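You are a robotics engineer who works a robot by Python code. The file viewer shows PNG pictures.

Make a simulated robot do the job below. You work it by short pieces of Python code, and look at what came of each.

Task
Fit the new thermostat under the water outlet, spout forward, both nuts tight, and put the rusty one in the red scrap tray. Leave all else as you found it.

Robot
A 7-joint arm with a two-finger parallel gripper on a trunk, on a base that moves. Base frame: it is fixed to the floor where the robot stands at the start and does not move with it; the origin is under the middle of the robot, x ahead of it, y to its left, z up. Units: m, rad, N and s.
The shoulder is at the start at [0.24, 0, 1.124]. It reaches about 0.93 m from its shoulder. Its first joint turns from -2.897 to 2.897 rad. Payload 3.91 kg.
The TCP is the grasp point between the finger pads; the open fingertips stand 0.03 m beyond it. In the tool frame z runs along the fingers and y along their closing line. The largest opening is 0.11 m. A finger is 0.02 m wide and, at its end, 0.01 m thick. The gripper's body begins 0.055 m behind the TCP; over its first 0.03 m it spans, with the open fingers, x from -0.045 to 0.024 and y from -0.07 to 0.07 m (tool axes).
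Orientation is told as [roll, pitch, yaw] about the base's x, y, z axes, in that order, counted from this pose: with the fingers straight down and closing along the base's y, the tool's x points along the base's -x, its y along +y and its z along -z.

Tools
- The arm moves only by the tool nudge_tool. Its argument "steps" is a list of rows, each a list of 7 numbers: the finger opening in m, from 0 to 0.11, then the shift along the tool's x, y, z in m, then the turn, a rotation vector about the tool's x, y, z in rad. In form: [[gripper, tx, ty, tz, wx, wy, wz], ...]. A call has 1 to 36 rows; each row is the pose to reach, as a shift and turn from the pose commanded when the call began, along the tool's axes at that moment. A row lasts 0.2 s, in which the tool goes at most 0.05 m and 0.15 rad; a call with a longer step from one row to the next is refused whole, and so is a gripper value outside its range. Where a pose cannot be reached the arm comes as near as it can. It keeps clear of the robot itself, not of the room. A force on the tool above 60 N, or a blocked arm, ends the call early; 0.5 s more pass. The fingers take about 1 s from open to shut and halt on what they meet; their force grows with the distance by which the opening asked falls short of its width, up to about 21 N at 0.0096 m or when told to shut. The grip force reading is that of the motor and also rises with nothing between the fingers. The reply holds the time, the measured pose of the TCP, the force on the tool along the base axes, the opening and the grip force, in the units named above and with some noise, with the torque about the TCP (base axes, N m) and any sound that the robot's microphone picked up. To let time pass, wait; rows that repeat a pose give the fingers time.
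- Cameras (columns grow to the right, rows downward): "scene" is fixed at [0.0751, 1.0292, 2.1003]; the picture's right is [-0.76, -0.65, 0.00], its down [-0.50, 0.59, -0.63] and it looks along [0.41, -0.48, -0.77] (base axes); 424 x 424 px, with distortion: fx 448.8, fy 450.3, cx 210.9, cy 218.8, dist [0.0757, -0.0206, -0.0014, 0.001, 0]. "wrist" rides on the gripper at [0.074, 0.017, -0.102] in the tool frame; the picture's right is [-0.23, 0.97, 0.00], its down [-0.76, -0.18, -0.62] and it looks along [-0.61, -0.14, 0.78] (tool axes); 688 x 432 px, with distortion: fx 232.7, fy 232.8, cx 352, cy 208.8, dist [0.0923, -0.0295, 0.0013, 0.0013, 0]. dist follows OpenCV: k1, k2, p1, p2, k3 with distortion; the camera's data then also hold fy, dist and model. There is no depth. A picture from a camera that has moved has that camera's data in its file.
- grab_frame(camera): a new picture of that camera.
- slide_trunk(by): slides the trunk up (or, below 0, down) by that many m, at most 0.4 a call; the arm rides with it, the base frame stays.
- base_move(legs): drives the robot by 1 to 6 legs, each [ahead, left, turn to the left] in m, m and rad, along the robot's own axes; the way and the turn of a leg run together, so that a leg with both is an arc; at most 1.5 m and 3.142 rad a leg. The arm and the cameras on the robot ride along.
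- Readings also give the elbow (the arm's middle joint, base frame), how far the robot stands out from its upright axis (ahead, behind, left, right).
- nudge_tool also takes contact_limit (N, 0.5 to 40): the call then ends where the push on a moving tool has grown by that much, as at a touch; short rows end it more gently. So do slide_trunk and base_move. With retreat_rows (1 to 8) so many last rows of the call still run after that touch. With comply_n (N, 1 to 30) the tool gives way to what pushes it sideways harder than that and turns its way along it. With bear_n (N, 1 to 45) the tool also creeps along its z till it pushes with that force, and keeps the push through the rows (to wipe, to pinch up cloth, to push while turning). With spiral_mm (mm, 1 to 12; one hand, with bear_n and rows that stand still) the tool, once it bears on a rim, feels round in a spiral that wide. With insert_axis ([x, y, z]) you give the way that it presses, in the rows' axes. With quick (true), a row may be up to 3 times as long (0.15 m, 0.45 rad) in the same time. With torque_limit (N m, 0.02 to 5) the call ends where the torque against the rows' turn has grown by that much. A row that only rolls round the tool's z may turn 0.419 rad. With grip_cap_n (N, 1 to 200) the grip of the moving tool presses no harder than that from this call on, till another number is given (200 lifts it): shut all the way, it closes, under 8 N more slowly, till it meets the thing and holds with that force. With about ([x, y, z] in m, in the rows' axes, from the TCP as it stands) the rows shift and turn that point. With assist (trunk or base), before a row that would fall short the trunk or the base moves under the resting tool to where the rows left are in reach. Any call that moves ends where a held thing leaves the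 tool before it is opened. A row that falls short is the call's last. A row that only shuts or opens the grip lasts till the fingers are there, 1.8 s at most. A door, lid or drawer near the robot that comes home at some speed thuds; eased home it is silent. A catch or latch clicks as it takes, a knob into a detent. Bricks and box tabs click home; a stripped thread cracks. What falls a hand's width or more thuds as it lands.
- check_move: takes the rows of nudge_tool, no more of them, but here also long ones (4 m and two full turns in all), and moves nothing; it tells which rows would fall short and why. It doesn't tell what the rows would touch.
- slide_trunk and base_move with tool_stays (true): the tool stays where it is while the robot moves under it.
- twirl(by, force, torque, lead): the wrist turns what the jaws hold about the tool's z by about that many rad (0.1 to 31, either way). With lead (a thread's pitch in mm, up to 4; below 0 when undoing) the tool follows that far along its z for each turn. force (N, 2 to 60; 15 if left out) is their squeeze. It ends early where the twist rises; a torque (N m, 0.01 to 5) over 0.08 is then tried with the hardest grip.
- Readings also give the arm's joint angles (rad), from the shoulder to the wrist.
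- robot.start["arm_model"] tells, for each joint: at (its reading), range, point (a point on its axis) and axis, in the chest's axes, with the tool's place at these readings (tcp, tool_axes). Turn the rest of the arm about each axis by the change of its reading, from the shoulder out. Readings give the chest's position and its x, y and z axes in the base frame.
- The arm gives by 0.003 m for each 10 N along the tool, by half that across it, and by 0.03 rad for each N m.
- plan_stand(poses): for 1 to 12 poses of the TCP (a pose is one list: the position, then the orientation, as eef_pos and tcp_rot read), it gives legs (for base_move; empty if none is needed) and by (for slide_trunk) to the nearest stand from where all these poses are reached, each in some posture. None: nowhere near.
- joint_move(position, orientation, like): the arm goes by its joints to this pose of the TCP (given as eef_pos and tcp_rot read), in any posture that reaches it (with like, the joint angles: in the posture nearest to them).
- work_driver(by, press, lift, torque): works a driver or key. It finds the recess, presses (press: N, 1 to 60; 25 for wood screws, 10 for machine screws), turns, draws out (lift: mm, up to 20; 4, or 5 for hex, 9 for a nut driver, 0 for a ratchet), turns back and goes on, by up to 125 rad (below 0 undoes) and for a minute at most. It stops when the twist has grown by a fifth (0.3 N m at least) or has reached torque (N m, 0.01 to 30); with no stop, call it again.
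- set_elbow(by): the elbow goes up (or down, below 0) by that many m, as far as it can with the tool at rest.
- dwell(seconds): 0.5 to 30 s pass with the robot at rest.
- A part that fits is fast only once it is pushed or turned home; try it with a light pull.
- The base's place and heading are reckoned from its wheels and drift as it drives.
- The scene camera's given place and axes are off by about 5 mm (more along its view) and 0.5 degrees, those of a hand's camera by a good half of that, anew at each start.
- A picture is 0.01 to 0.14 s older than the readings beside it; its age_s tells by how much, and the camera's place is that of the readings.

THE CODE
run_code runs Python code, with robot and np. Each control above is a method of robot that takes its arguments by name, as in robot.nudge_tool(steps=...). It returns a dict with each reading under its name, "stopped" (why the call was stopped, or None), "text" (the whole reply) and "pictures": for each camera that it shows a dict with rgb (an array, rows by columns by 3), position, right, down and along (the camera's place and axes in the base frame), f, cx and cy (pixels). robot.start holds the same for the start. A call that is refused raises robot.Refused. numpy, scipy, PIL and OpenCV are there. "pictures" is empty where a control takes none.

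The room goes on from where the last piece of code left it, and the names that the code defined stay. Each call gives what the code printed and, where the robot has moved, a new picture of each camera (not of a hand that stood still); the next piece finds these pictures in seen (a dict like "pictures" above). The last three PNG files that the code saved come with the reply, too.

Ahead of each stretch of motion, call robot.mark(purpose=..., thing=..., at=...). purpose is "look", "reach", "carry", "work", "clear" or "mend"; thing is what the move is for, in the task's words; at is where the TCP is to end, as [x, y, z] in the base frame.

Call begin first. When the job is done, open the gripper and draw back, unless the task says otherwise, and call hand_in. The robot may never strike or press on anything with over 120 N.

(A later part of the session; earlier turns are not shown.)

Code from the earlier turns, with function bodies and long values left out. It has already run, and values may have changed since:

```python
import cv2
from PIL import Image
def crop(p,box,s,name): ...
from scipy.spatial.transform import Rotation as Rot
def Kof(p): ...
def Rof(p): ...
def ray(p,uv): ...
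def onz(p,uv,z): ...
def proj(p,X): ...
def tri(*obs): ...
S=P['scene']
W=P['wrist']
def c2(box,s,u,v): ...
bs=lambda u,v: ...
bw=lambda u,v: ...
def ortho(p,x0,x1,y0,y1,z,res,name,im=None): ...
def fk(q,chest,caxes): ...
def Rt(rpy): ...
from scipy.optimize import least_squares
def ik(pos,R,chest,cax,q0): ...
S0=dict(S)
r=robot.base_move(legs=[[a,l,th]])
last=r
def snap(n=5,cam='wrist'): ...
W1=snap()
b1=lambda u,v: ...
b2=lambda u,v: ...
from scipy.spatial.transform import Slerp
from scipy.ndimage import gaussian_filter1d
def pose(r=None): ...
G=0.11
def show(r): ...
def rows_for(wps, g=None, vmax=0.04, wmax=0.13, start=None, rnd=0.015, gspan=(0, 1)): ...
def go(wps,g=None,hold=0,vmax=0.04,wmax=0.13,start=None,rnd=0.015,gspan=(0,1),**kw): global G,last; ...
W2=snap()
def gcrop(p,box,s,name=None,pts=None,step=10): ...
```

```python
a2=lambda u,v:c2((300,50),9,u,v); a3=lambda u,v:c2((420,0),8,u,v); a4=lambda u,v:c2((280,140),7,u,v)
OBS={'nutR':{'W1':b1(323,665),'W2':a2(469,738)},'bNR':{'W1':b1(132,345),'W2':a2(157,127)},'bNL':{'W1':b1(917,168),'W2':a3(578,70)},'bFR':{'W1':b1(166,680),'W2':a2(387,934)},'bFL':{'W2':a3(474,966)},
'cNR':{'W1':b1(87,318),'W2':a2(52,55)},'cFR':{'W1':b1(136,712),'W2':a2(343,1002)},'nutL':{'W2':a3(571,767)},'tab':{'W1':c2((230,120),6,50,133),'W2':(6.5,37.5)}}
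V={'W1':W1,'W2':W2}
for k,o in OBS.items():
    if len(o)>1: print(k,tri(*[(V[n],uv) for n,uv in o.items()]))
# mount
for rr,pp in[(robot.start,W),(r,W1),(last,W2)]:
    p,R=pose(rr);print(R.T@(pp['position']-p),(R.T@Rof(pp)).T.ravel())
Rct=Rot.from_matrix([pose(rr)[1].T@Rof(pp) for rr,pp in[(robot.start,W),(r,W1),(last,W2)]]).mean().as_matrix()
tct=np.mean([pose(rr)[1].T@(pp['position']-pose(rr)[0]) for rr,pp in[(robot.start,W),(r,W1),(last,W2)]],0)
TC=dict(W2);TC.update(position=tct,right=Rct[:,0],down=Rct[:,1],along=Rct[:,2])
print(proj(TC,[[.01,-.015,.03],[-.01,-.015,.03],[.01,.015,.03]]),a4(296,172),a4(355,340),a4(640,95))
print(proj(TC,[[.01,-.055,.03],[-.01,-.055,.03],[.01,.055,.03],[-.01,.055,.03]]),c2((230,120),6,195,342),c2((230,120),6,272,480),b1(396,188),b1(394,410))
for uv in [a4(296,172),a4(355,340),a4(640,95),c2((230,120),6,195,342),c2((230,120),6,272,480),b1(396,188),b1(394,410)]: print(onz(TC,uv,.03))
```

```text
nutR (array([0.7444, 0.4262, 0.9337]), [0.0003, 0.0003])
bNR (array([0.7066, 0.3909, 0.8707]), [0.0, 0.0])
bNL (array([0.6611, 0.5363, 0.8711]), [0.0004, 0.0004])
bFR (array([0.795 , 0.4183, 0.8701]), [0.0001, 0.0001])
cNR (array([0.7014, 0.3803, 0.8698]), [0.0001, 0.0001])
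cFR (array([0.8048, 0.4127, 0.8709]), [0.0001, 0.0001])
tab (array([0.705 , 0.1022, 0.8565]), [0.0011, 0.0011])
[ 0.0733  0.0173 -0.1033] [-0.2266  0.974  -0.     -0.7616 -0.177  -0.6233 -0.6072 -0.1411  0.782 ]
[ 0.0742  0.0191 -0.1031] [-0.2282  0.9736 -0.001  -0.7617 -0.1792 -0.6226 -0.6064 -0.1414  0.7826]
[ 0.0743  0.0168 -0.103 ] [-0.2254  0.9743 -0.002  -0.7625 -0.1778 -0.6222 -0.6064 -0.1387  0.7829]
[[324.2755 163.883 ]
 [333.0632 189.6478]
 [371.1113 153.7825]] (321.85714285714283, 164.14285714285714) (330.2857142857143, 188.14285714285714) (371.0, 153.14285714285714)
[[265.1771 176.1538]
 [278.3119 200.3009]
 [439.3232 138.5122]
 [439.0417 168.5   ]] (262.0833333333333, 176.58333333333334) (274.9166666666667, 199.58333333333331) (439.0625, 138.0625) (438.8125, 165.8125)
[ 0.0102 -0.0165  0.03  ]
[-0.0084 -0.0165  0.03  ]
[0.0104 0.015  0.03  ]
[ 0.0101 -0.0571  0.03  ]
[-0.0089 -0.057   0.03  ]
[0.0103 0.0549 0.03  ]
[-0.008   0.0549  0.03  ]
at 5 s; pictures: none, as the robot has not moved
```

```python
def hexfit(p,uvs,z):
    X=np.array([onz(p,uv,z) for uv in uvs]);c=X.mean(0);d=X-c
    ang=np.angle(np.exp(6j*np.arctan2(d[:,1],d[:,0])).sum())/6
    return c,np.linalg.norm(d,axis=1).mean()*np.sqrt(3),ang
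zn=.9337
hR=[a2(444,648),a2(530,665),a2(556,755),a2(492,826),a2(407,806),a2(380,720)]
hL=[a3(578,670),a3(668,697),a3(655,790),a3(560,863),a3(478,836),a3(488,745)]
print(hexfit(W2,hR,zn),hexfit(W2,hL,zn))
print(onz(W2,OBS['nutR']['W2'],zn),onz(W2,OBS['nutL']['W2'],zn))
for t,b in [(a3(578,670),a3(527,645)),(a3(478,836),a3(432,803)),(a3(488,745),a3(438,716)),(a2(444,648),a2(447,610))]:
    T=onz(W2,t,zn);o,d=ray(W2,b);s=(T-o)[:2]@d[:2]/(d[:2]@d[:2]);print('base',o+s*d)
print([onz(W2,OBS[k]['W2'],.8705) for k in('bNR','bNL','bFR','bFL')])
ortho(W2,.66,.80,.39,.56,.922,.00016,'a.png')
gcrop(W2,(205,205,305,270),10,'b.png')
```

```text
(array([0.7447, 0.426 , 0.9337]), np.float64(0.015168193469444969), np.float64(0.36902945646880436)) (array([0.712 , 0.5311, 0.9337]), np.float64(0.015213053876545), np.float64(0.3170999195503006))
[0.7447 0.426  0.9337] [0.7119 0.5311 0.9337]
base [0.7037 0.528  0.9227]
base [0.718  0.525  0.9221]
base [0.7102 0.5225 0.9218]
base [0.7365 0.4234 0.9228]
[array([0.7066, 0.3909, 0.8705]), array([0.6609, 0.5369, 0.8705]), array([0.7948, 0.4184, 0.8705]), array([0.7491, 0.5642, 0.8705])]
at 5 s; pictures: a.png, b.png
```

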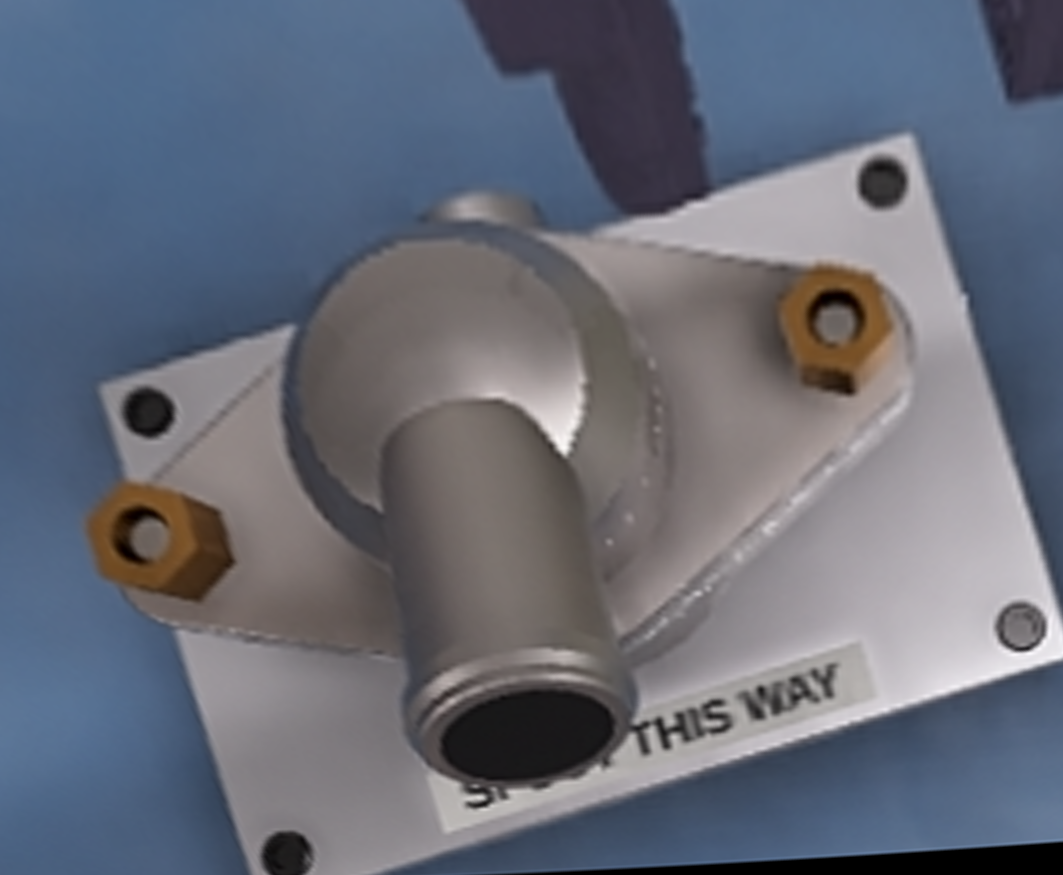

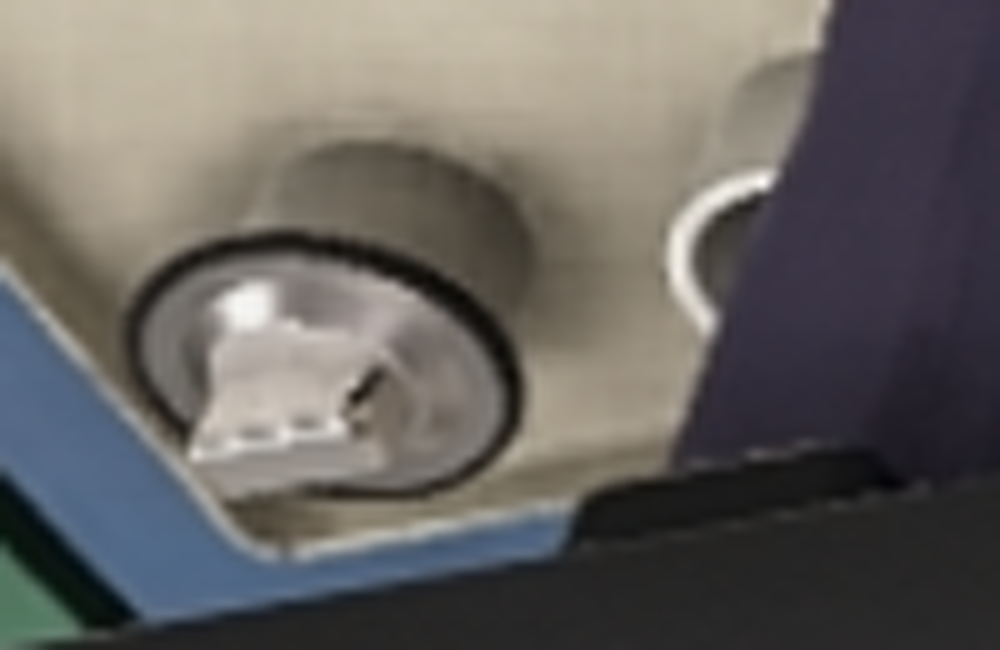

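```python
def onplane(p,uv,P0,n):
    o,d=ray(p,uv);n=np.array(n,float);return o+d*((np.array(P0)-o)@n)/(d@n)
for uv in [(640,95),(735,78),(775,130),(800,232),(852,228),(895,385),(992,638),(722,692),(296,172),(215,185),(158,352),(88,382),(40,540)]: print(uv,onplane(TC,a4(*uv),[.0103,0,0],[1,0,0]))
h=.3025;u=np.array([np.cos(h),np.sin(h),0]);v=np.array([-np.sin(h),np.cos(h),0]);ez=np.array([0,0,1.])
C=np.array([.7283,.4786,.922])
for uv in [(426,42),(424,57),(420,120)]:
    X=onplane(W2,uv,C,v);print('spout',X,(X-C)@u)
def circ(c,r,n=60): 
    t=np.linspace(0,2*np.pi,n,endpoint=False);return np.array(c)+r*np.c_[np.cos(t),np.sin(t),0*t]
gcrop(W2,(370,70,470,170),10,'a.png',np.r_[proj(W2,circ(C,.027)),proj(W2,circ(C+.02*ez,.025))])
off=onz(S0,b2(496,187),.93)*.5+onz(S0,b2(311,487),.93)*.5-np.array([0,0,.012])
gcrop(S0,(135,215,205,290),12,'b.png',np.r_[proj(S0,circ(off,.027)),proj(S0,circ(off+.02*ez,.025))])
print(onplane(S0,b2(565,312),off,v)-off)
```

```text
(640, 95) [0.0103 0.015  0.0303]
(735, 78) [0.0103 0.0233 0.0295]
(775, 130) [0.0103 0.0253 0.0187]
(800, 232) [0.0103 0.0251 0.0024]
(852, 228) [0.0103 0.0287 0.0015]
(895, 385) [ 0.0103  0.0282 -0.0181]
(992, 638) [ 0.0103  0.0289 -0.0412]
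(722, 692) [ 0.0103  0.0147 -0.0421]
(296, 172) [ 0.0103 -0.0165  0.0297]
(215, 185) [ 0.0103 -0.0243  0.0305]
(158, 352) [ 0.0103 -0.0251  0.0036]
(88, 382) [ 0.0103 -0.0303  0.0013]
(40, 540) [ 0.0103 -0.0298 -0.0178]
spout [0.6798 0.4635 0.9692] -0.050804072858606136
spout [0.6871 0.4657 0.9636] -0.043152592601600884
spout [0.7289 0.4788 0.9443] 0.0005897972922774973
[-0.0473 -0.0148  0.0482]
at 5 s; pictures: a.png, b.png
```

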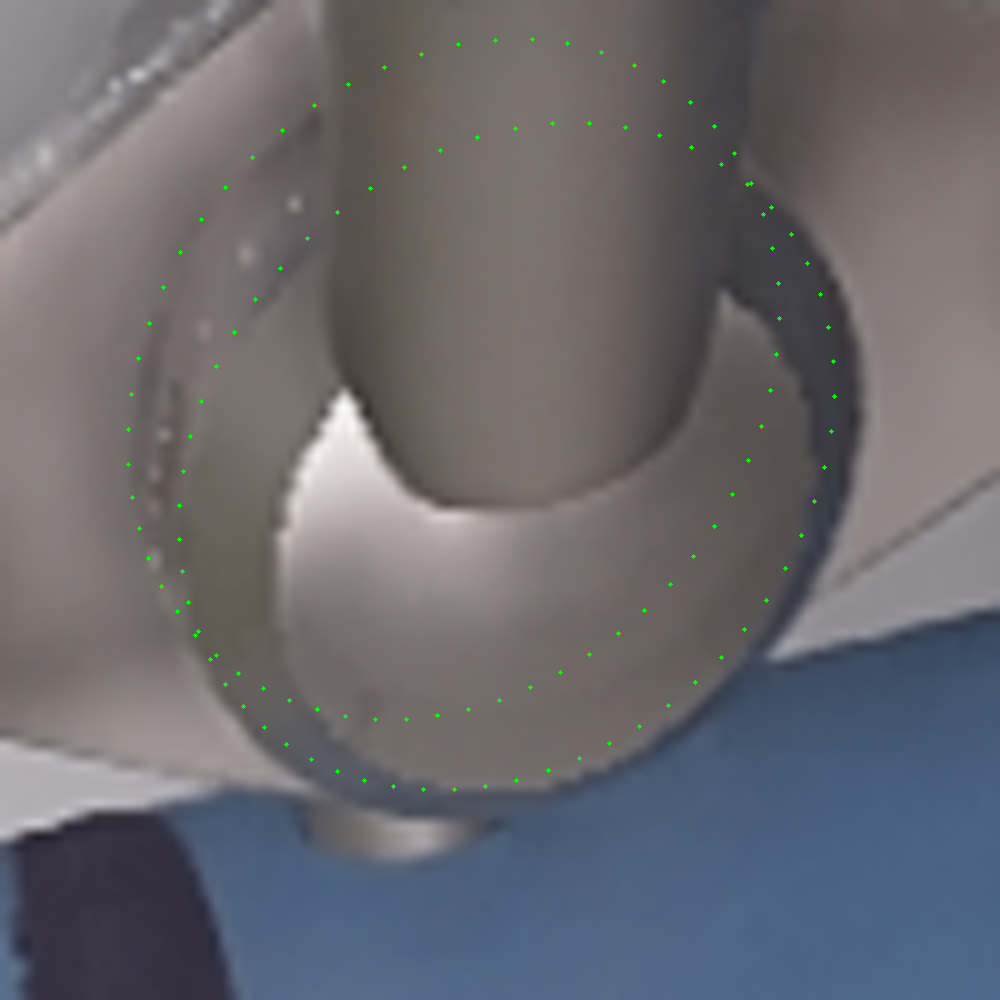

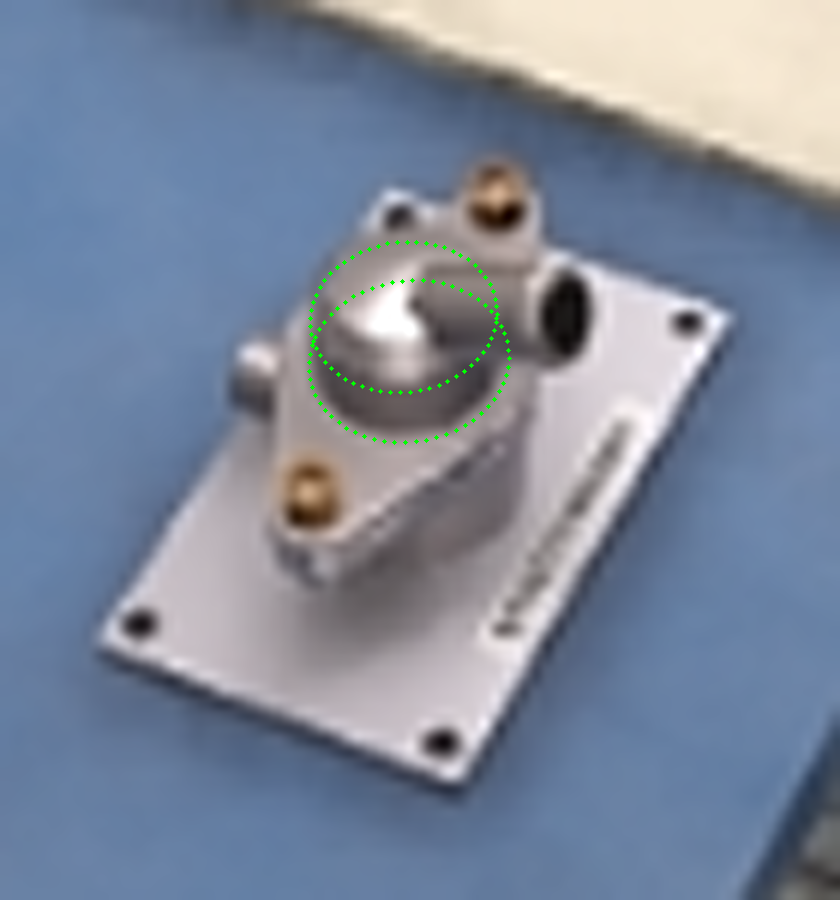

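```python
robot.mark(purpose='reach',thing='right nut',at=[0.745,0.4265,0.955])
go([([0.7452,0.4268,0.974],-0.678)],g=0.026)
W3=snap();V['W3']=W3
Image.fromarray(cv2.resize(W3['rgb'],None,fx=2,fy=2,interpolation=cv2.INTER_CUBIC)).save('a.png')
gcrop(W3,(295,115,405,215),10,'b.png')
```

```text
{'time_s': 7.6, 'eef_pos': [0.7453, 0.4266, 0.974], 'tcp_rot': [-0.001, 0.004, -0.679], 'contact_force': [-0.6, -0.2, -1.2], 'torque': [-0.01, -0.01, 0.0], 'width': 0.0257, 'grip_force': 0.1, 'joint angles': [-0.698, 1.574, 1.414, 2.166, -1.663, -1.702, -0.503], 'stopped': None}
["joints allow a turn about the tool's z of: [3.491, -2.443]"]
at 8 s; pictures: scene, wrist, a.png, b.png
```

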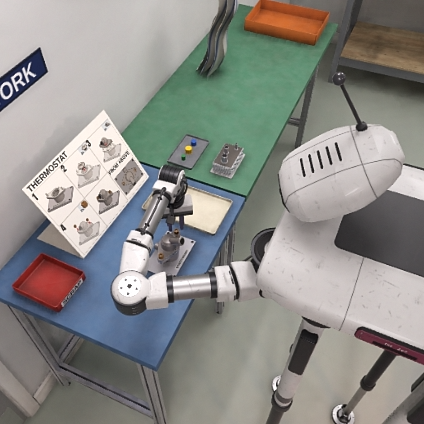

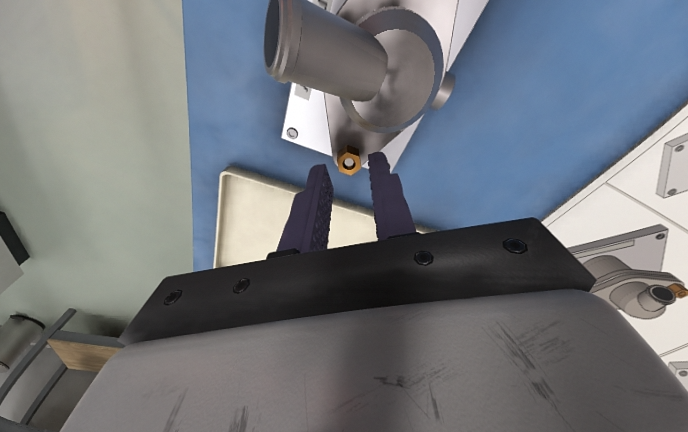

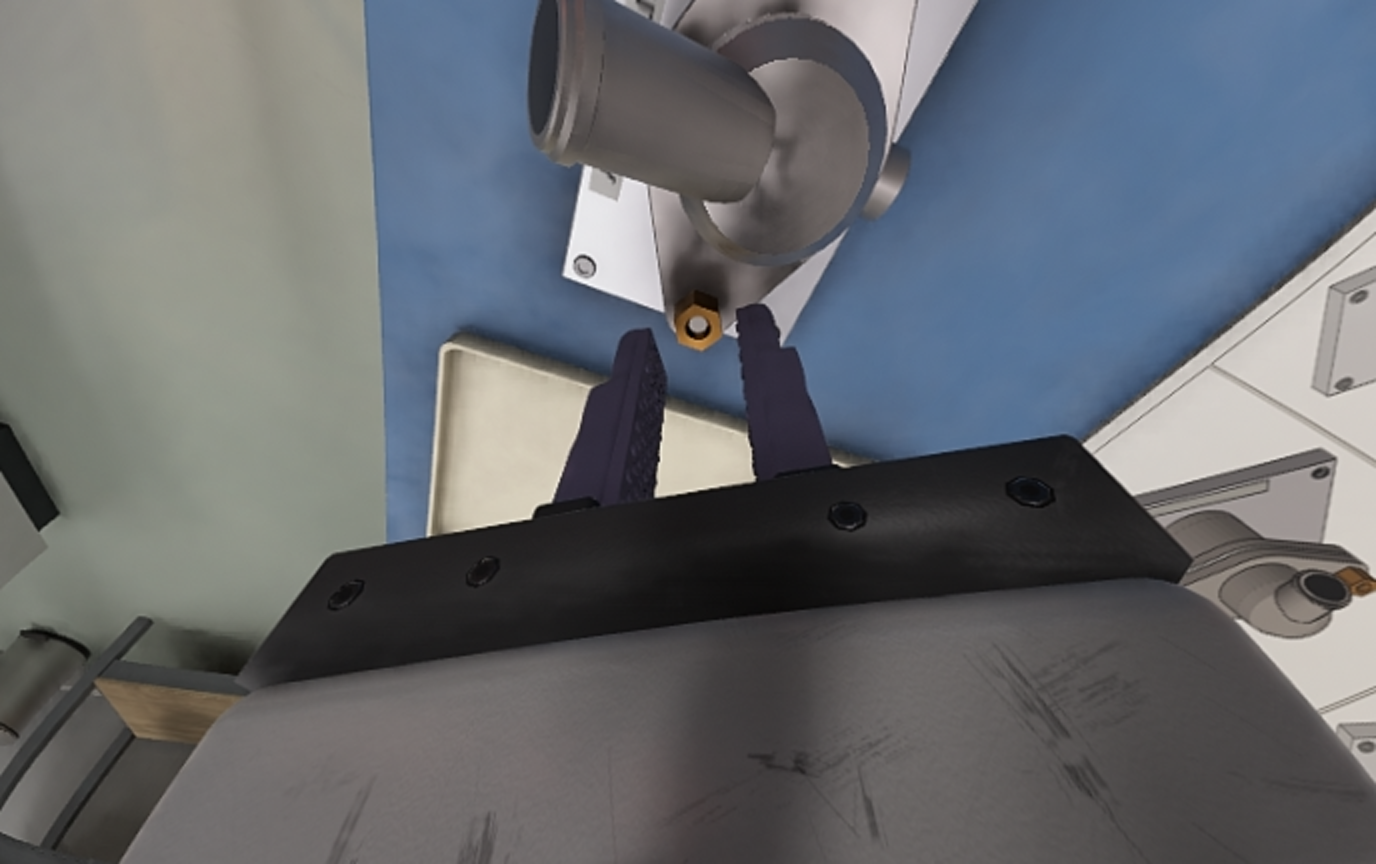

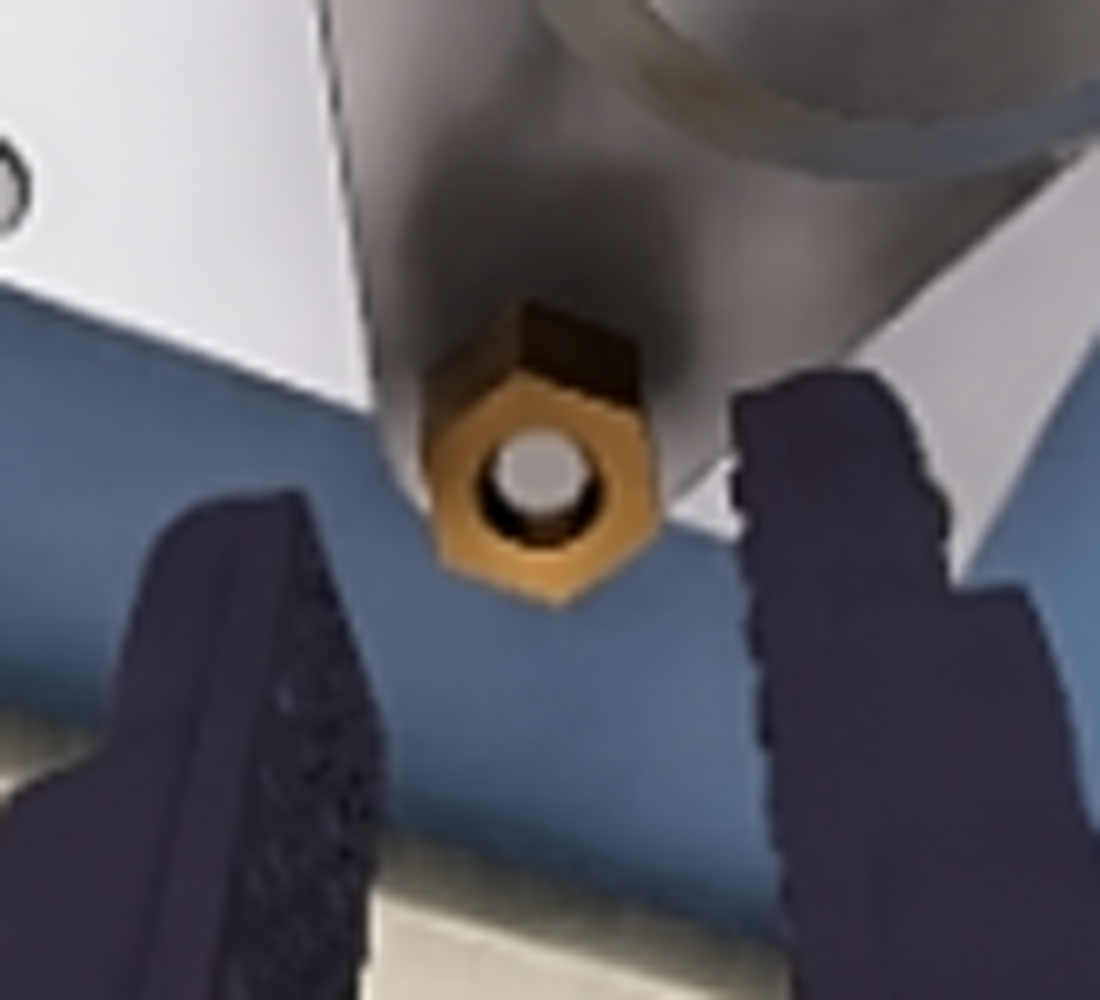

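```python
a5=lambda u,v:c2((295,115),10,u,v)
OBS['nutR']['W3']=a5(542,484)
gcrop(W3,(270,115,320,155),16,'a.png')
RD={'W1':r,'W3':last}
MS=[]
def logm(rr,pp):
    p,R=pose(rr);MS.append((R.T@(pp['position']-p),R.T@Rof(pp)));print('mount',MS[-1][0],Rot.from_matrix(MS[-1][1]@Rct.T).as_rotvec())
logm(robot.start,W);logm(last,W3)
if last['pictures']: logm(last,last['pictures']['wrist'])
print(tri((W2,OBS['nutR']['W2']),(W3,OBS['nutR']['W3']),(W1,OBS['nutR']['W1'])),onz(W3,OBS['nutR']['W3'],zn))
print(hexfit(W3,[a5(522,368),a5(640,408),a5(665,528),a5(560,608),a5(440,565),a5(424,445)],zn))
print(onz(TC,a5(300,490),.03),onz(TC,a5(385,740),.03),onz(TC,a5(730,398),.03))
```

```text
mount [ 0.0733  0.0173 -0.1033] [ 0.0011 -0.0006 -0.0002]
mount [ 0.0738  0.0175 -0.1038] [-0.0008 -0.0002  0.0006]
(array([0.744 , 0.4262, 0.9338]), [0.0007, 0.0008, 0.0001]) [0.7432 0.4265 0.9337]
(array([0.7434, 0.4262, 0.9337]), np.float64(0.015550092536061932), np.float64(0.29849685679155585))
[ 0.0102 -0.0148  0.03  ] [-0.0091 -0.0148  0.03  ] [0.0101 0.0128 0.03  ]
at 8 s; pictures: a.png
```

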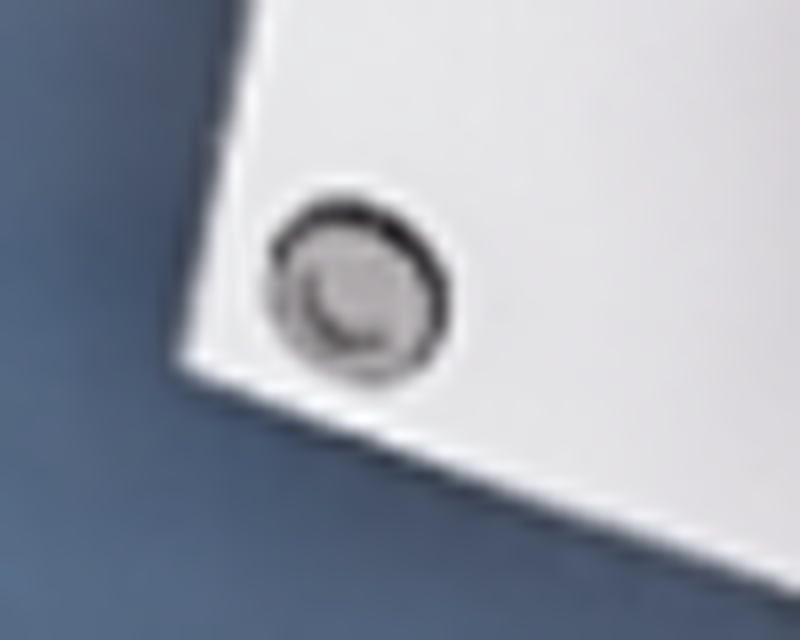

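```python
a6=lambda u,v:c2((270,115),16,u,v)
OBS['bNR']['W3']=a6(357,292);OBS['cNR']['W3']=a6(172,368)
TIPS=[(1,-1,.0298,a4(296,172)),(-1,-1,.0298,a4(355,340)),(1,1,.0298,a4(640,95)),(1,-1,.1099,c2((230,120),6,195,342)),(-1,-1,.1099,c2((230,120),6,272,480)),(1,1,.1099,b1(396,188)),(-1,1,.1099,b1(394,410)),(1,-1,.0257,a5(300,490)),(-1,-1,.0257,a5(385,740)),(1,1,.0257,a5(730,398))]
tct=np.array([.0739,.0172,-.1033]);TC['position']=tct
def corr(p,m,e=None):
    R=Rof(p);q=dict(p)
    pos=p['position']+R@m[:3];R=R@Rot.from_rotvec(m[3:6]).as_matrix()
    if e is not None: pos=pos+e[:3];R=Rot.from_rotvec(e[3:]).as_matrix()@R
    q.update(position=pos,right=R[:,0],down=R[:,1],along=R[:,2]);return q
def BA(skip=('tab',),verbose=True):
    global MC,PT,VC
    ks=[k for k,o in OBS.items() if len(o)>1 and k not in skip];vs=list(V)
    x0=np.r_[np.zeros(9),np.zeros(6*len(vs)),np.concatenate([tri(*[(V[n],uv) for n,uv in OBS[k].items()])[0] for k in ks])]
    def f(x):
        m=x[:6];a,b,c=x[6:9];E=x[9:9+6*len(vs)].reshape(-1,6);X=x[9+6*len(vs):].reshape(-1,3)
        res=[m[:3]/[.002,.002,.004],m[3:]/.005,[a/.001,b/.001,c/.001]]
        for i,n in enumerate(vs):
            sc=3 if n=='W1' else 1
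            res+=[E[i,:3]/(.0003*sc),E[i,3:]/(.001*sc)]
            idx=[j for j,k in enumerate(ks) if n in OBS[k]]
            if idx: res.append(((proj(corr(V[n],m,E[i]),X[idx])-np.array([OBS[ks[j]][n] for j in idx]))/.35).ravel())
        res.append(((proj(corr(TC,m),[[sx*(.0097+a),sy*(w/2+.0005+b),.03+c] for sx,sy,w,uv in TIPS])-np.array([t[3] for t in TIPS]))/.8).ravel())
        return np.concatenate(res)
    s=least_squares(f,x0,x_scale=1e-3);x=s.x;MC=x[:6]
    cov=np.sqrt(np.diag(np.linalg.inv(s.jac.T@s.jac)))
    PT=dict(zip(ks,x[9+6*len(vs):].reshape(-1,3)));VC={n:corr(V[n],MC,x[9+6*i:15+6*i]) for i,n in enumerate(vs)}
    if verbose:
        print('cost',s.cost,'n',len(s.fun)-len(x),'mount',x[:9])
        for k,sd in zip(ks,cov[9+6*len(vs):].reshape(-1,3)):print(k,PT[k],sd)
BA()
print(onz(VC['W2'],OBS['nutL']['W2'],PT['nutR'][2]))
```

```text
cost 5.0587598871404476 n 32 mount [ 0.0006  0.0002  0.0009  0.0002  0.0059  0.0051 -0.0003  0.0003 -0.    ]
nutR [0.744  0.4282 0.9361] [0.0005 0.0004 0.0015]
bNR [0.7066 0.394  0.8718] [0.0005 0.0006 0.0018]
bNL [0.6614 0.5384 0.874 ] [0.0007 0.0012 0.0025]
bFR [0.794  0.4211 0.8724] [0.0014 0.0007 0.0029]
cNR [0.701  0.3835 0.8714] [0.0006 0.0006 0.0017]
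cFR [0.8037 0.4155 0.8732] [0.0015 0.0007 0.0029]
[0.7118 0.5322 0.9361]
at 8 s; pictures: none, as the robot has not moved
```

```python
NR=np.array([.7441,.4280,.9355])
go([([NR[0],NR[1],0.9565],-0.72)],contact_limit=6)
W4=snap(2);gcrop(W4,(295,115,405,215),8,'a.png')
if not last['stopped']:
    robot.mark(purpose='work',thing='right nut',at=[NR[0],NR[1],0.966])
    last=robot.twirl(by=-12.6,force=20,torque=0.8,lead=-1.25);print(last['text'])
    W5=snap(2);gcrop(W5,(295,115,405,215),8,'b.png')
```

```text
{'time_s': 8.7, 'eef_pos': [0.7449, 0.4279, 0.9564], 'tcp_rot': [-0.002, -0.003, -0.722], 'contact_force': [1.0, 0.7, 0.8], 'torque': [0.05, -0.04, -0.01], 'width': 0.0256, 'grip_force': 0.1, 'joint angles': [-0.71, 1.548, 1.459, 2.178, -1.616, -1.672, -0.454], 'stopped': None}
["joints allow a turn about the tool's z of: [3.316, -2.443]"]
time_s: 39.2
eef_pos: [0.7424, 0.4271, 0.9587]
tcp_rot: [0.008, -0.017, -0.683]
contact_force: [0.8, -0.6, 0.2]
mean force: [-0.34, -0.02, -1.55]
torque: [0.0, 0.0, -0.02]
width: 0.0241
grip_force: 0.0
joint angles: [-0.66, 1.262, 1.297, 2.194, -1.45, -1.957, -0.487]
elbow: [0.5799, 0.7253, 1.0289]
trunk travel left (down, up): [-0.644, 0.039]
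robot x, y, heading: [0.1225, 0.3923, 0.297]
stands out: [0.665, 0.34, 0.34, 0.34]
chest position: [0.2554, 0.4316, 1.1291]
chest axes: [[0.9574, 0.2887, -0.0001], [-0.2887, 0.9574, 0.0], [0.0001, 0.0, 1.0]]
fingers rolled: -12.601
strokes: 6
at 39 s; pictures: scene, wrist, a.png, b.png
```

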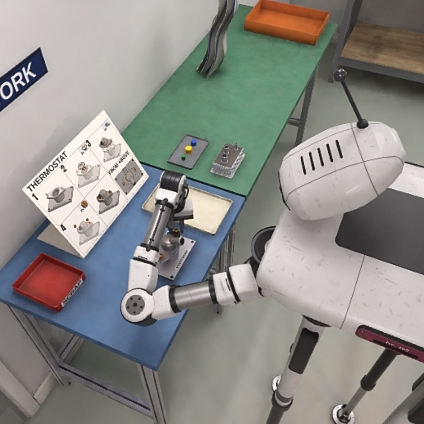

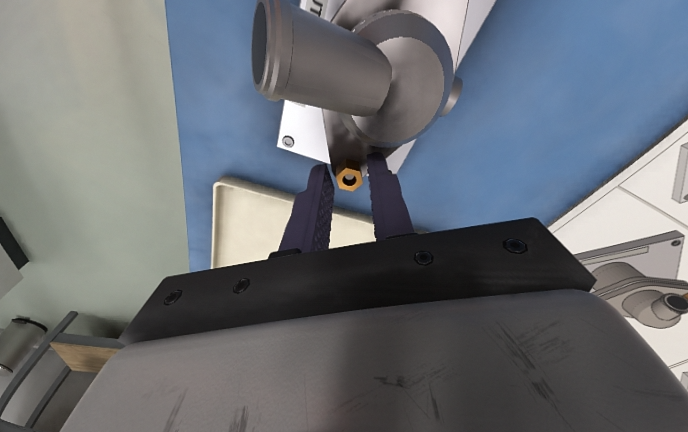

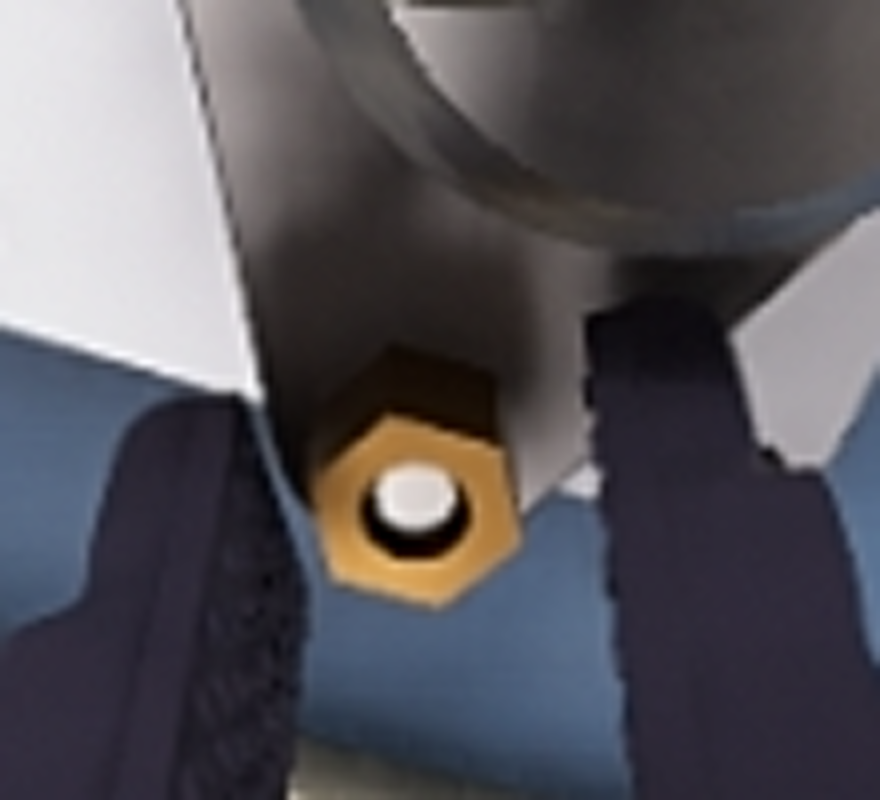

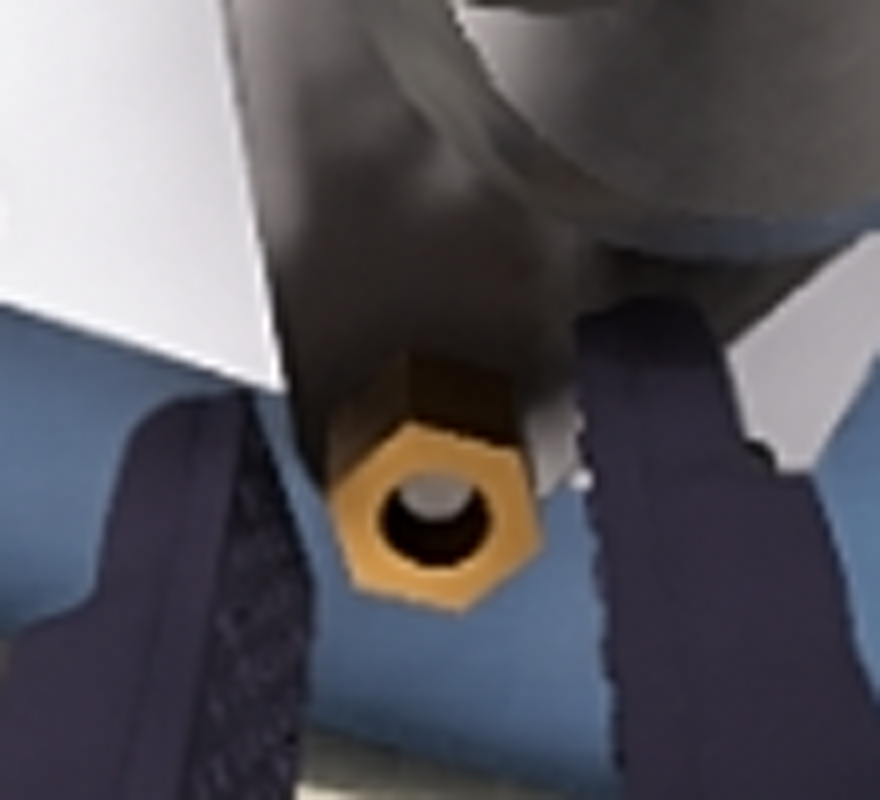

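```python
a7=lambda u,v:c2((295,115),8,u,v)
def zat(p,uv,xy):
    o,d=ray(p,uv);s=(np.array(xy[:2])-o[:2])@d[:2]/(d[:2]@d[:2]);return o+s*d
for Wx,hx,st in[(W4,[(388,413),(502,445),(522,540),(438,608),(333,580),(311,485)],(416,496)),(W5,[(410,420),(523,450),(543,545),(460,614),(353,587),(331,494)],(436,487))]:
    q=corr(Wx,MC);c=np.mean([a7(*x) for x in hx],0)
    print(zat(q,c,NR),zat(q,a7(*st),NR),hexfit(q,[a7(*x) for x in hx],zat(q,c,NR)[2]))
    print(' tool',hexfit(corr(TC,MC),[a7(*x) for x in hx],.021))
print(fk(last['joint angles'],np.array(last['chest position']),last['chest axes'])[2])
```

```text
[0.743  0.4273 0.9354] [0.743  0.4273 0.9331] (array([0.7431, 0.4271, 0.9354]), np.float64(0.014975493077801973), np.float64(0.30965915316682796))
 tool (array([ 0.0007, -0.0016,  0.021 ]), np.float64(0.015122089740936878), np.float64(0.01546647725201733))
[0.7441 0.428  0.9397] [0.7441 0.428  0.9352] (array([0.7442, 0.4278, 0.9397]), np.float64(0.015112350908639138), np.float64(0.35536908774204834))
 tool (array([-0.0002, -0.0002,  0.021 ]), np.float64(0.01520160840358012), np.float64(0.0029564767534985717))
[array([0.3512, 0.4605, 1.2291]), array([0.3511, 0.4605, 1.1291]), array([0.4107, 0.5444, 1.0963]), array([0.5792, 0.7227, 1.0288]), array([0.6529, 0.6367, 1.0699]), array([0.7394, 0.4282, 1.1645]), array([0.7407, 0.4279, 1.0945])]
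at 39 s; pictures: none, as the robot has not moved
```

```python
last=robot.set_elbow(by=0.14);show(last);print(last['elbow'])
G=0.024
NR=np.array([.7436,.4276,.9355])
go([([NR[0],NR[1],0.959],-0.69-1.047)],wmax=0.14)
last=robot.twirl(by=-18.85,force=15,torque=0.8,lead=-1.25);print(last['text'])
W6=snap(2);gcrop(W6,(295,115,405,215),8,'b.png')
```

```text
{'time_s': 40.6, 'eef_pos': [0.7426, 0.4272, 0.9584], 'tcp_rot': [0.006, -0.017, -0.683], 'contact_force': [0.3, 0.1, 0.0], 'torque': [0.03, 0.02, -0.02], 'width': 0.0241, 'grip_force': 0.1, 'joint angles': [-0.724, 1.651, 1.51, 2.194, -1.658, -1.564, -0.494], 'stopped': None}
[0.57, 0.7451, 1.1614]
{'time_s': 42.8, 'eef_pos': [0.7452, 0.4278, 0.9604], 'tcp_rot': [-0.005, 0.002, -1.735], 'contact_force': [-0.1, 0.1, 0.6], 'torque': [0.0, -0.04, 0.03], 'width': 0.0241, 'grip_force': 0.2, 'joint angles': [-0.712, 1.614, 1.484, 2.175, -1.658, -1.62, 0.562], 'stopped': None}
["joints allow a turn about the tool's z of: [2.443, -3.665]"]
time_s: 70.0
eef_pos: [0.7424, 0.4292, 0.9682]
tcp_rot: [0.002, -0.001, 1.58]
contact_force: [0.8, -0.2, 0.2]
torque: [-0.02, 0.0, 0.0]
width: 0.0145
grip_force: 12.6
joint angles: [-0.66, 1.328, 1.3, 2.176, -1.52, -1.93, -2.761]
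elbow: [0.5827, 0.7281, 1.0486]
trunk travel left (down, up): [-0.643, 0.039]
robot x, y, heading: [0.1225, 0.3923, 0.297]
stands out: [0.667, 0.34, 0.34, 0.34]
chest position: [0.2545, 0.432, 1.1265]
chest axes: [[0.9574, 0.2888, 0.0], [-0.2888, 0.9574, 0.0], [0.0, 0.0, 1.0]]
fingers rolled: -12.741
strokes: 5
stopped: it has come off its thread and is still held
at 70 s; pictures: scene, wrist, b.png
```

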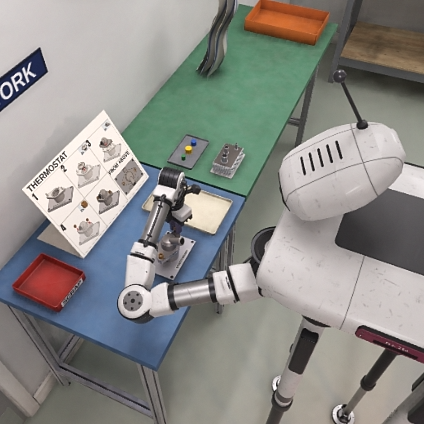

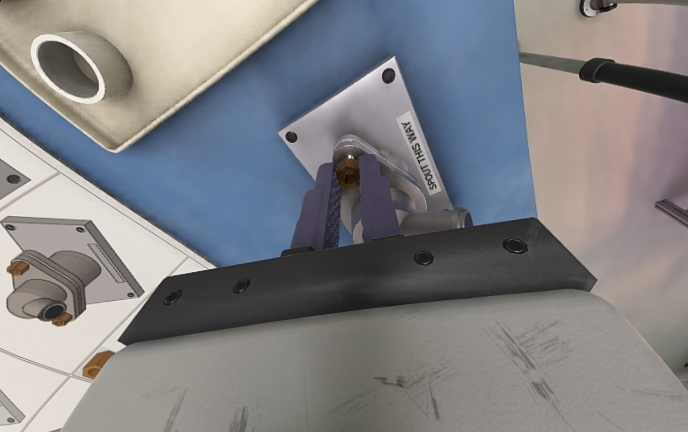

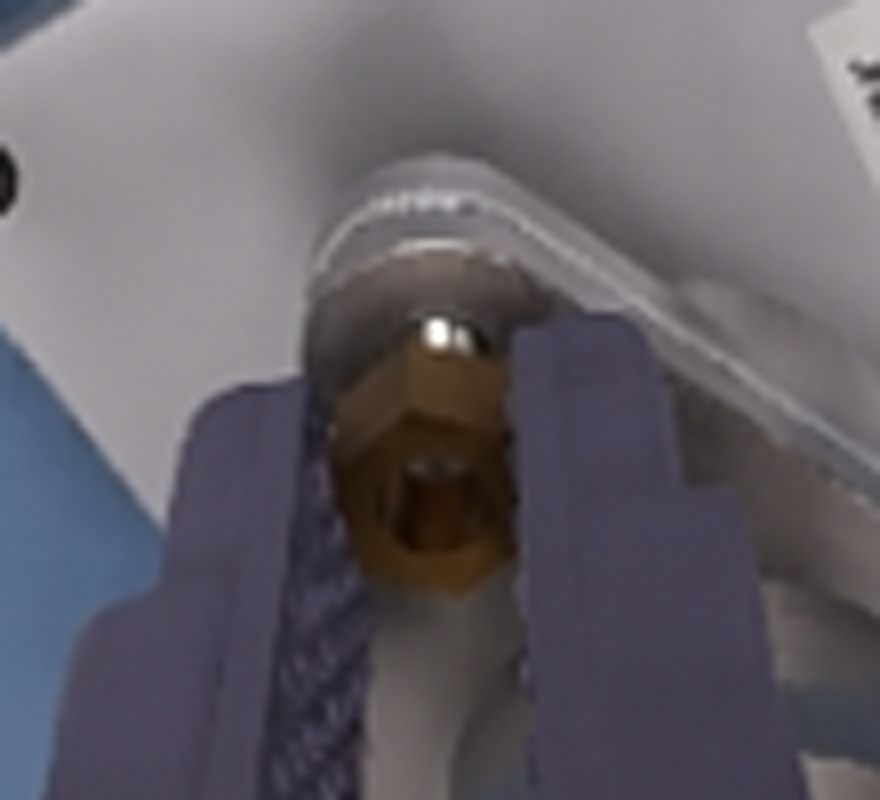

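```python
W6=snap(5);V['W6']=W6;V['W5']=W5;V['W4']=W4
logm(last,W6)
a=gcrop(W6,(270,110,320,160),10);b=gcrop(W6,(365,45,415,95),10)
c=gcrop(W5,(270,115,320,165),10);d=gcrop(W4,(270,115,320,165),10)
Image.fromarray(np.r_[np.concatenate([a,b],1),np.concatenate([c,d],1)]).save('a.png')
c=gcrop(W6,(320,130,380,200),14);Image.fromarray((255*(c/255.)**.6).astype(np.uint8)).save('b.png')
gcrop(W6,(0,0,180,170),6,'c.png')
```

```text
mount [ 0.0751  0.0163 -0.1043] [-0.0017 -0.0006  0.0004]
at 70 s; pictures: a.png, b.png, c.png
```

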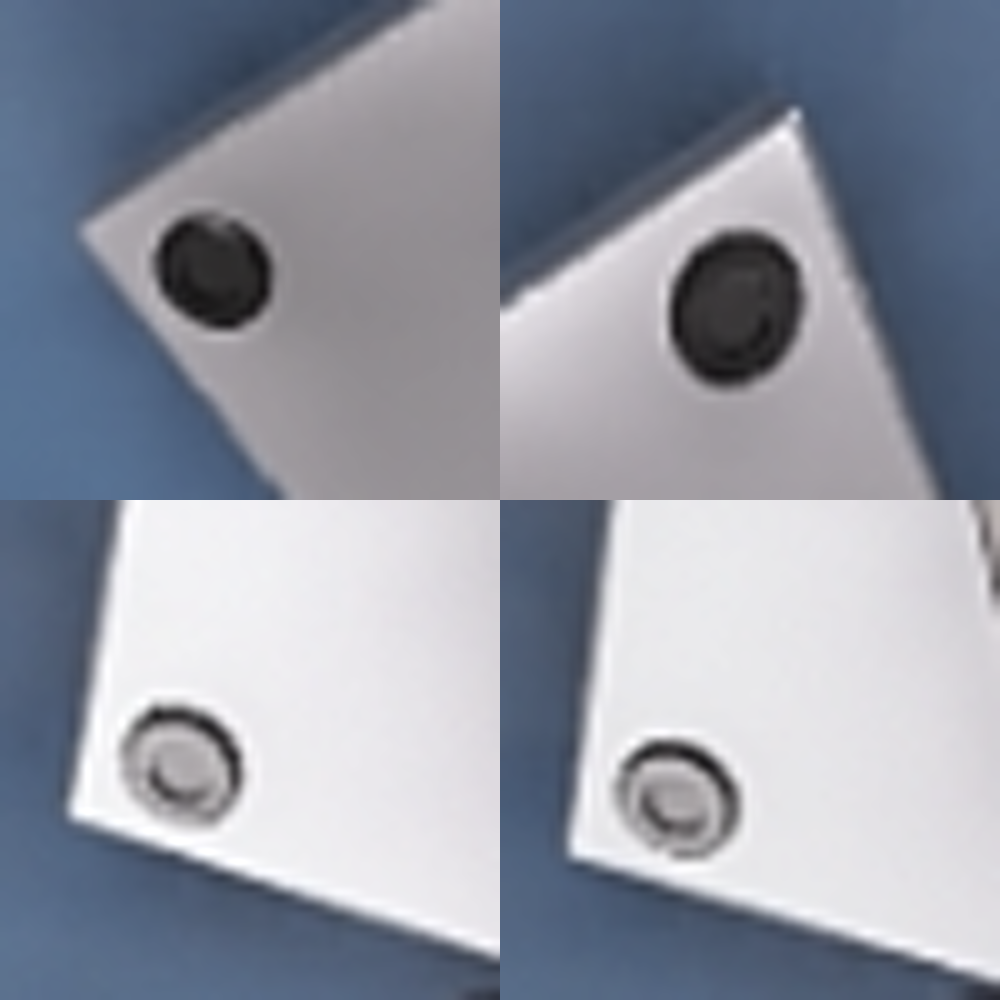

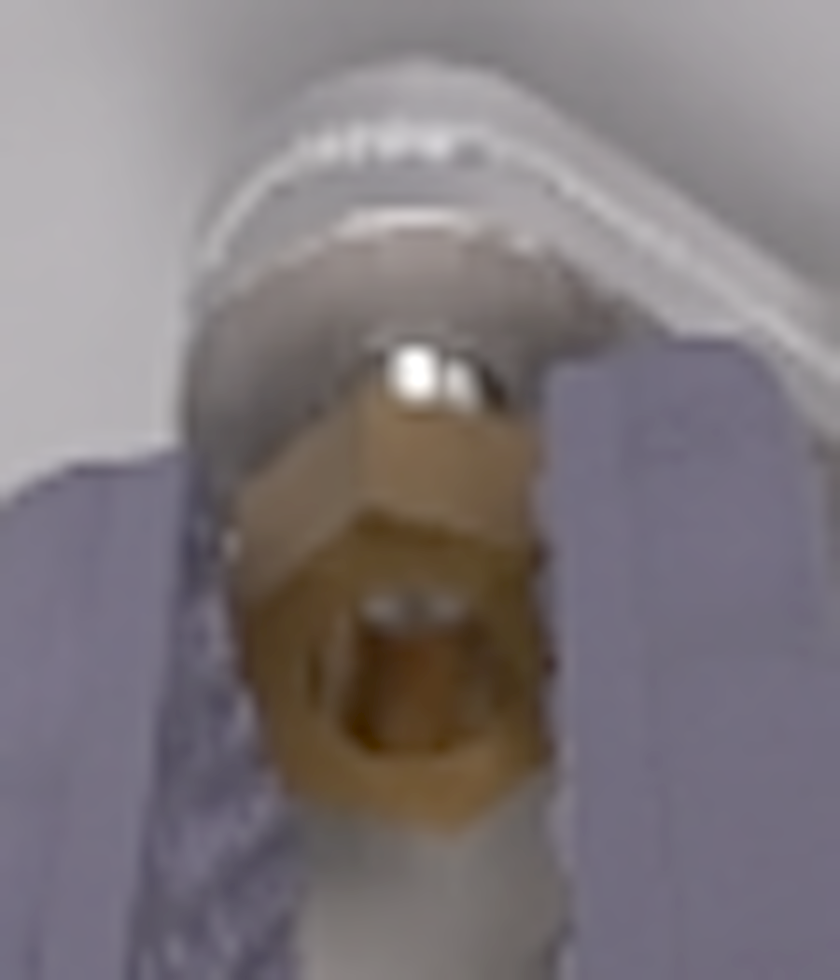

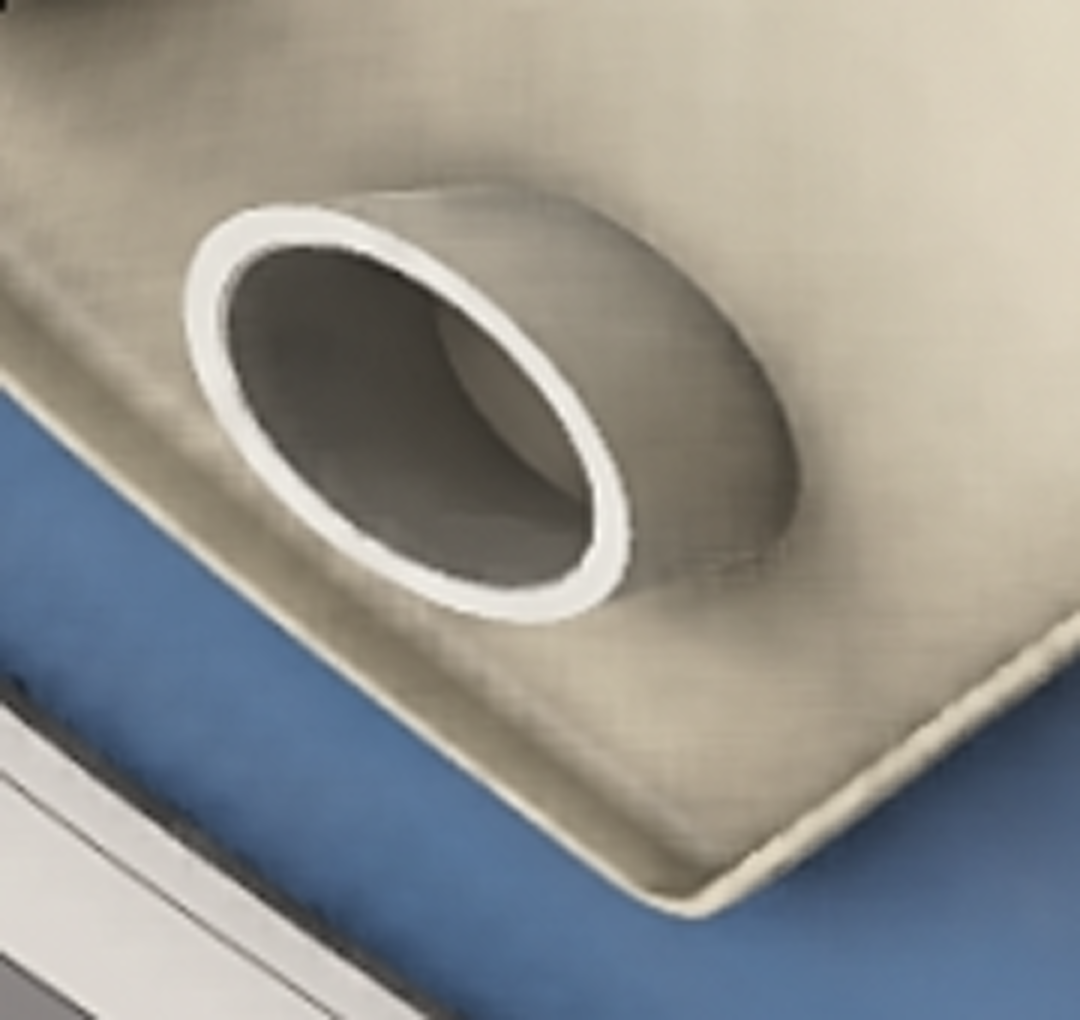

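```python
OBS['bFR']['W6']=c2((270,110),10,214,270);OBS['cFR']['W6']=c2((270,110),10,78,232)
OBS['bNR']['W6']=c2((365,45),10,236,308);OBS['cNR']['W6']=c2((365,45),10,299,112)
OBS['bNR']['W5']=c2((270,115),10,183,266);OBS['cNR']['W5']=c2((270,115),10,69,318)
OBS['bNR']['W4']=c2((270,115),10,178,299);OBS['cNR']['W4']=c2((270,115),10,67,356)
OBS['nutR']['W4']=a7(416,512)
BA()
NR=PT['nutR'].copy();NL=onz(VC['W2'],OBS['nutL']['W2'],NR[2]);print(NR,NL,np.linalg.norm(NL-NR))
a8=lambda u,v:c2((320,130),14,u,v);TCC=corr(TC,MC)
print('nut top in tool',zat(TCC,np.mean([a8(365,512),a8(452,835)],0),[0,0]),'front vertex',zat(TCC,a8(365,512),[.0087,0]),zat(TCC,a8(368,380),[.0087,0]))
print('tray corners',tri((VC['W1'],c2((230,120),6,248,235)),(VC['W2'],(57.5,60))),tri((VC['W1'],c2((230,120),6,820,108)),(VC['W2'],(225,8))))
print(onz(VC['W6'],c2((0,0),6,695,912),.872))
print('cup',tri((VC['W6'],c2((0,0),6,410,415)),(VC['W2'],(286,231))))
```

```text
cost 13.899904698861354 n 50 mount [ 0.0013  0.0003  0.0007  0.0003  0.0012  0.0016 -0.0003  0.0004 -0.0001]
nutR [0.7435 0.4277 0.9362] [0.0003 0.0003 0.0012]
bNR [0.7061 0.3932 0.8721] [0.0003 0.0004 0.0013]
bNL [0.661  0.5376 0.8734] [0.0006 0.0011 0.0023]
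bFR [0.794  0.4203 0.872 ] [0.0007 0.0005 0.0019]
cNR [0.7006 0.3826 0.8714] [0.0004 0.0004 0.0013]
cFR [0.8039 0.4147 0.8725] [0.0008 0.0005 0.002 ]
[0.7435 0.4277 0.9362] [0.7114 0.5314 0.9362] 0.10854732826629059
nut top in tool [ 0.0001 -0.0004  0.0228] front vertex [ 0.0088 -0.0002  0.0219] [ 0.0088 -0.0003  0.0344]
tray corners (array([0.7215, 0.162 , 0.8742]), [0.0004, 0.0004]) (array([0.6739, 0.3208, 0.8749]), [0.0001, 0.0001])
[0.9466 0.4023 0.872 ]
cup (array([0.9132, 0.3432, 0.8861]), [0.0002, 0.0002])
at 70 s; pictures: none, as the robot has not moved
```

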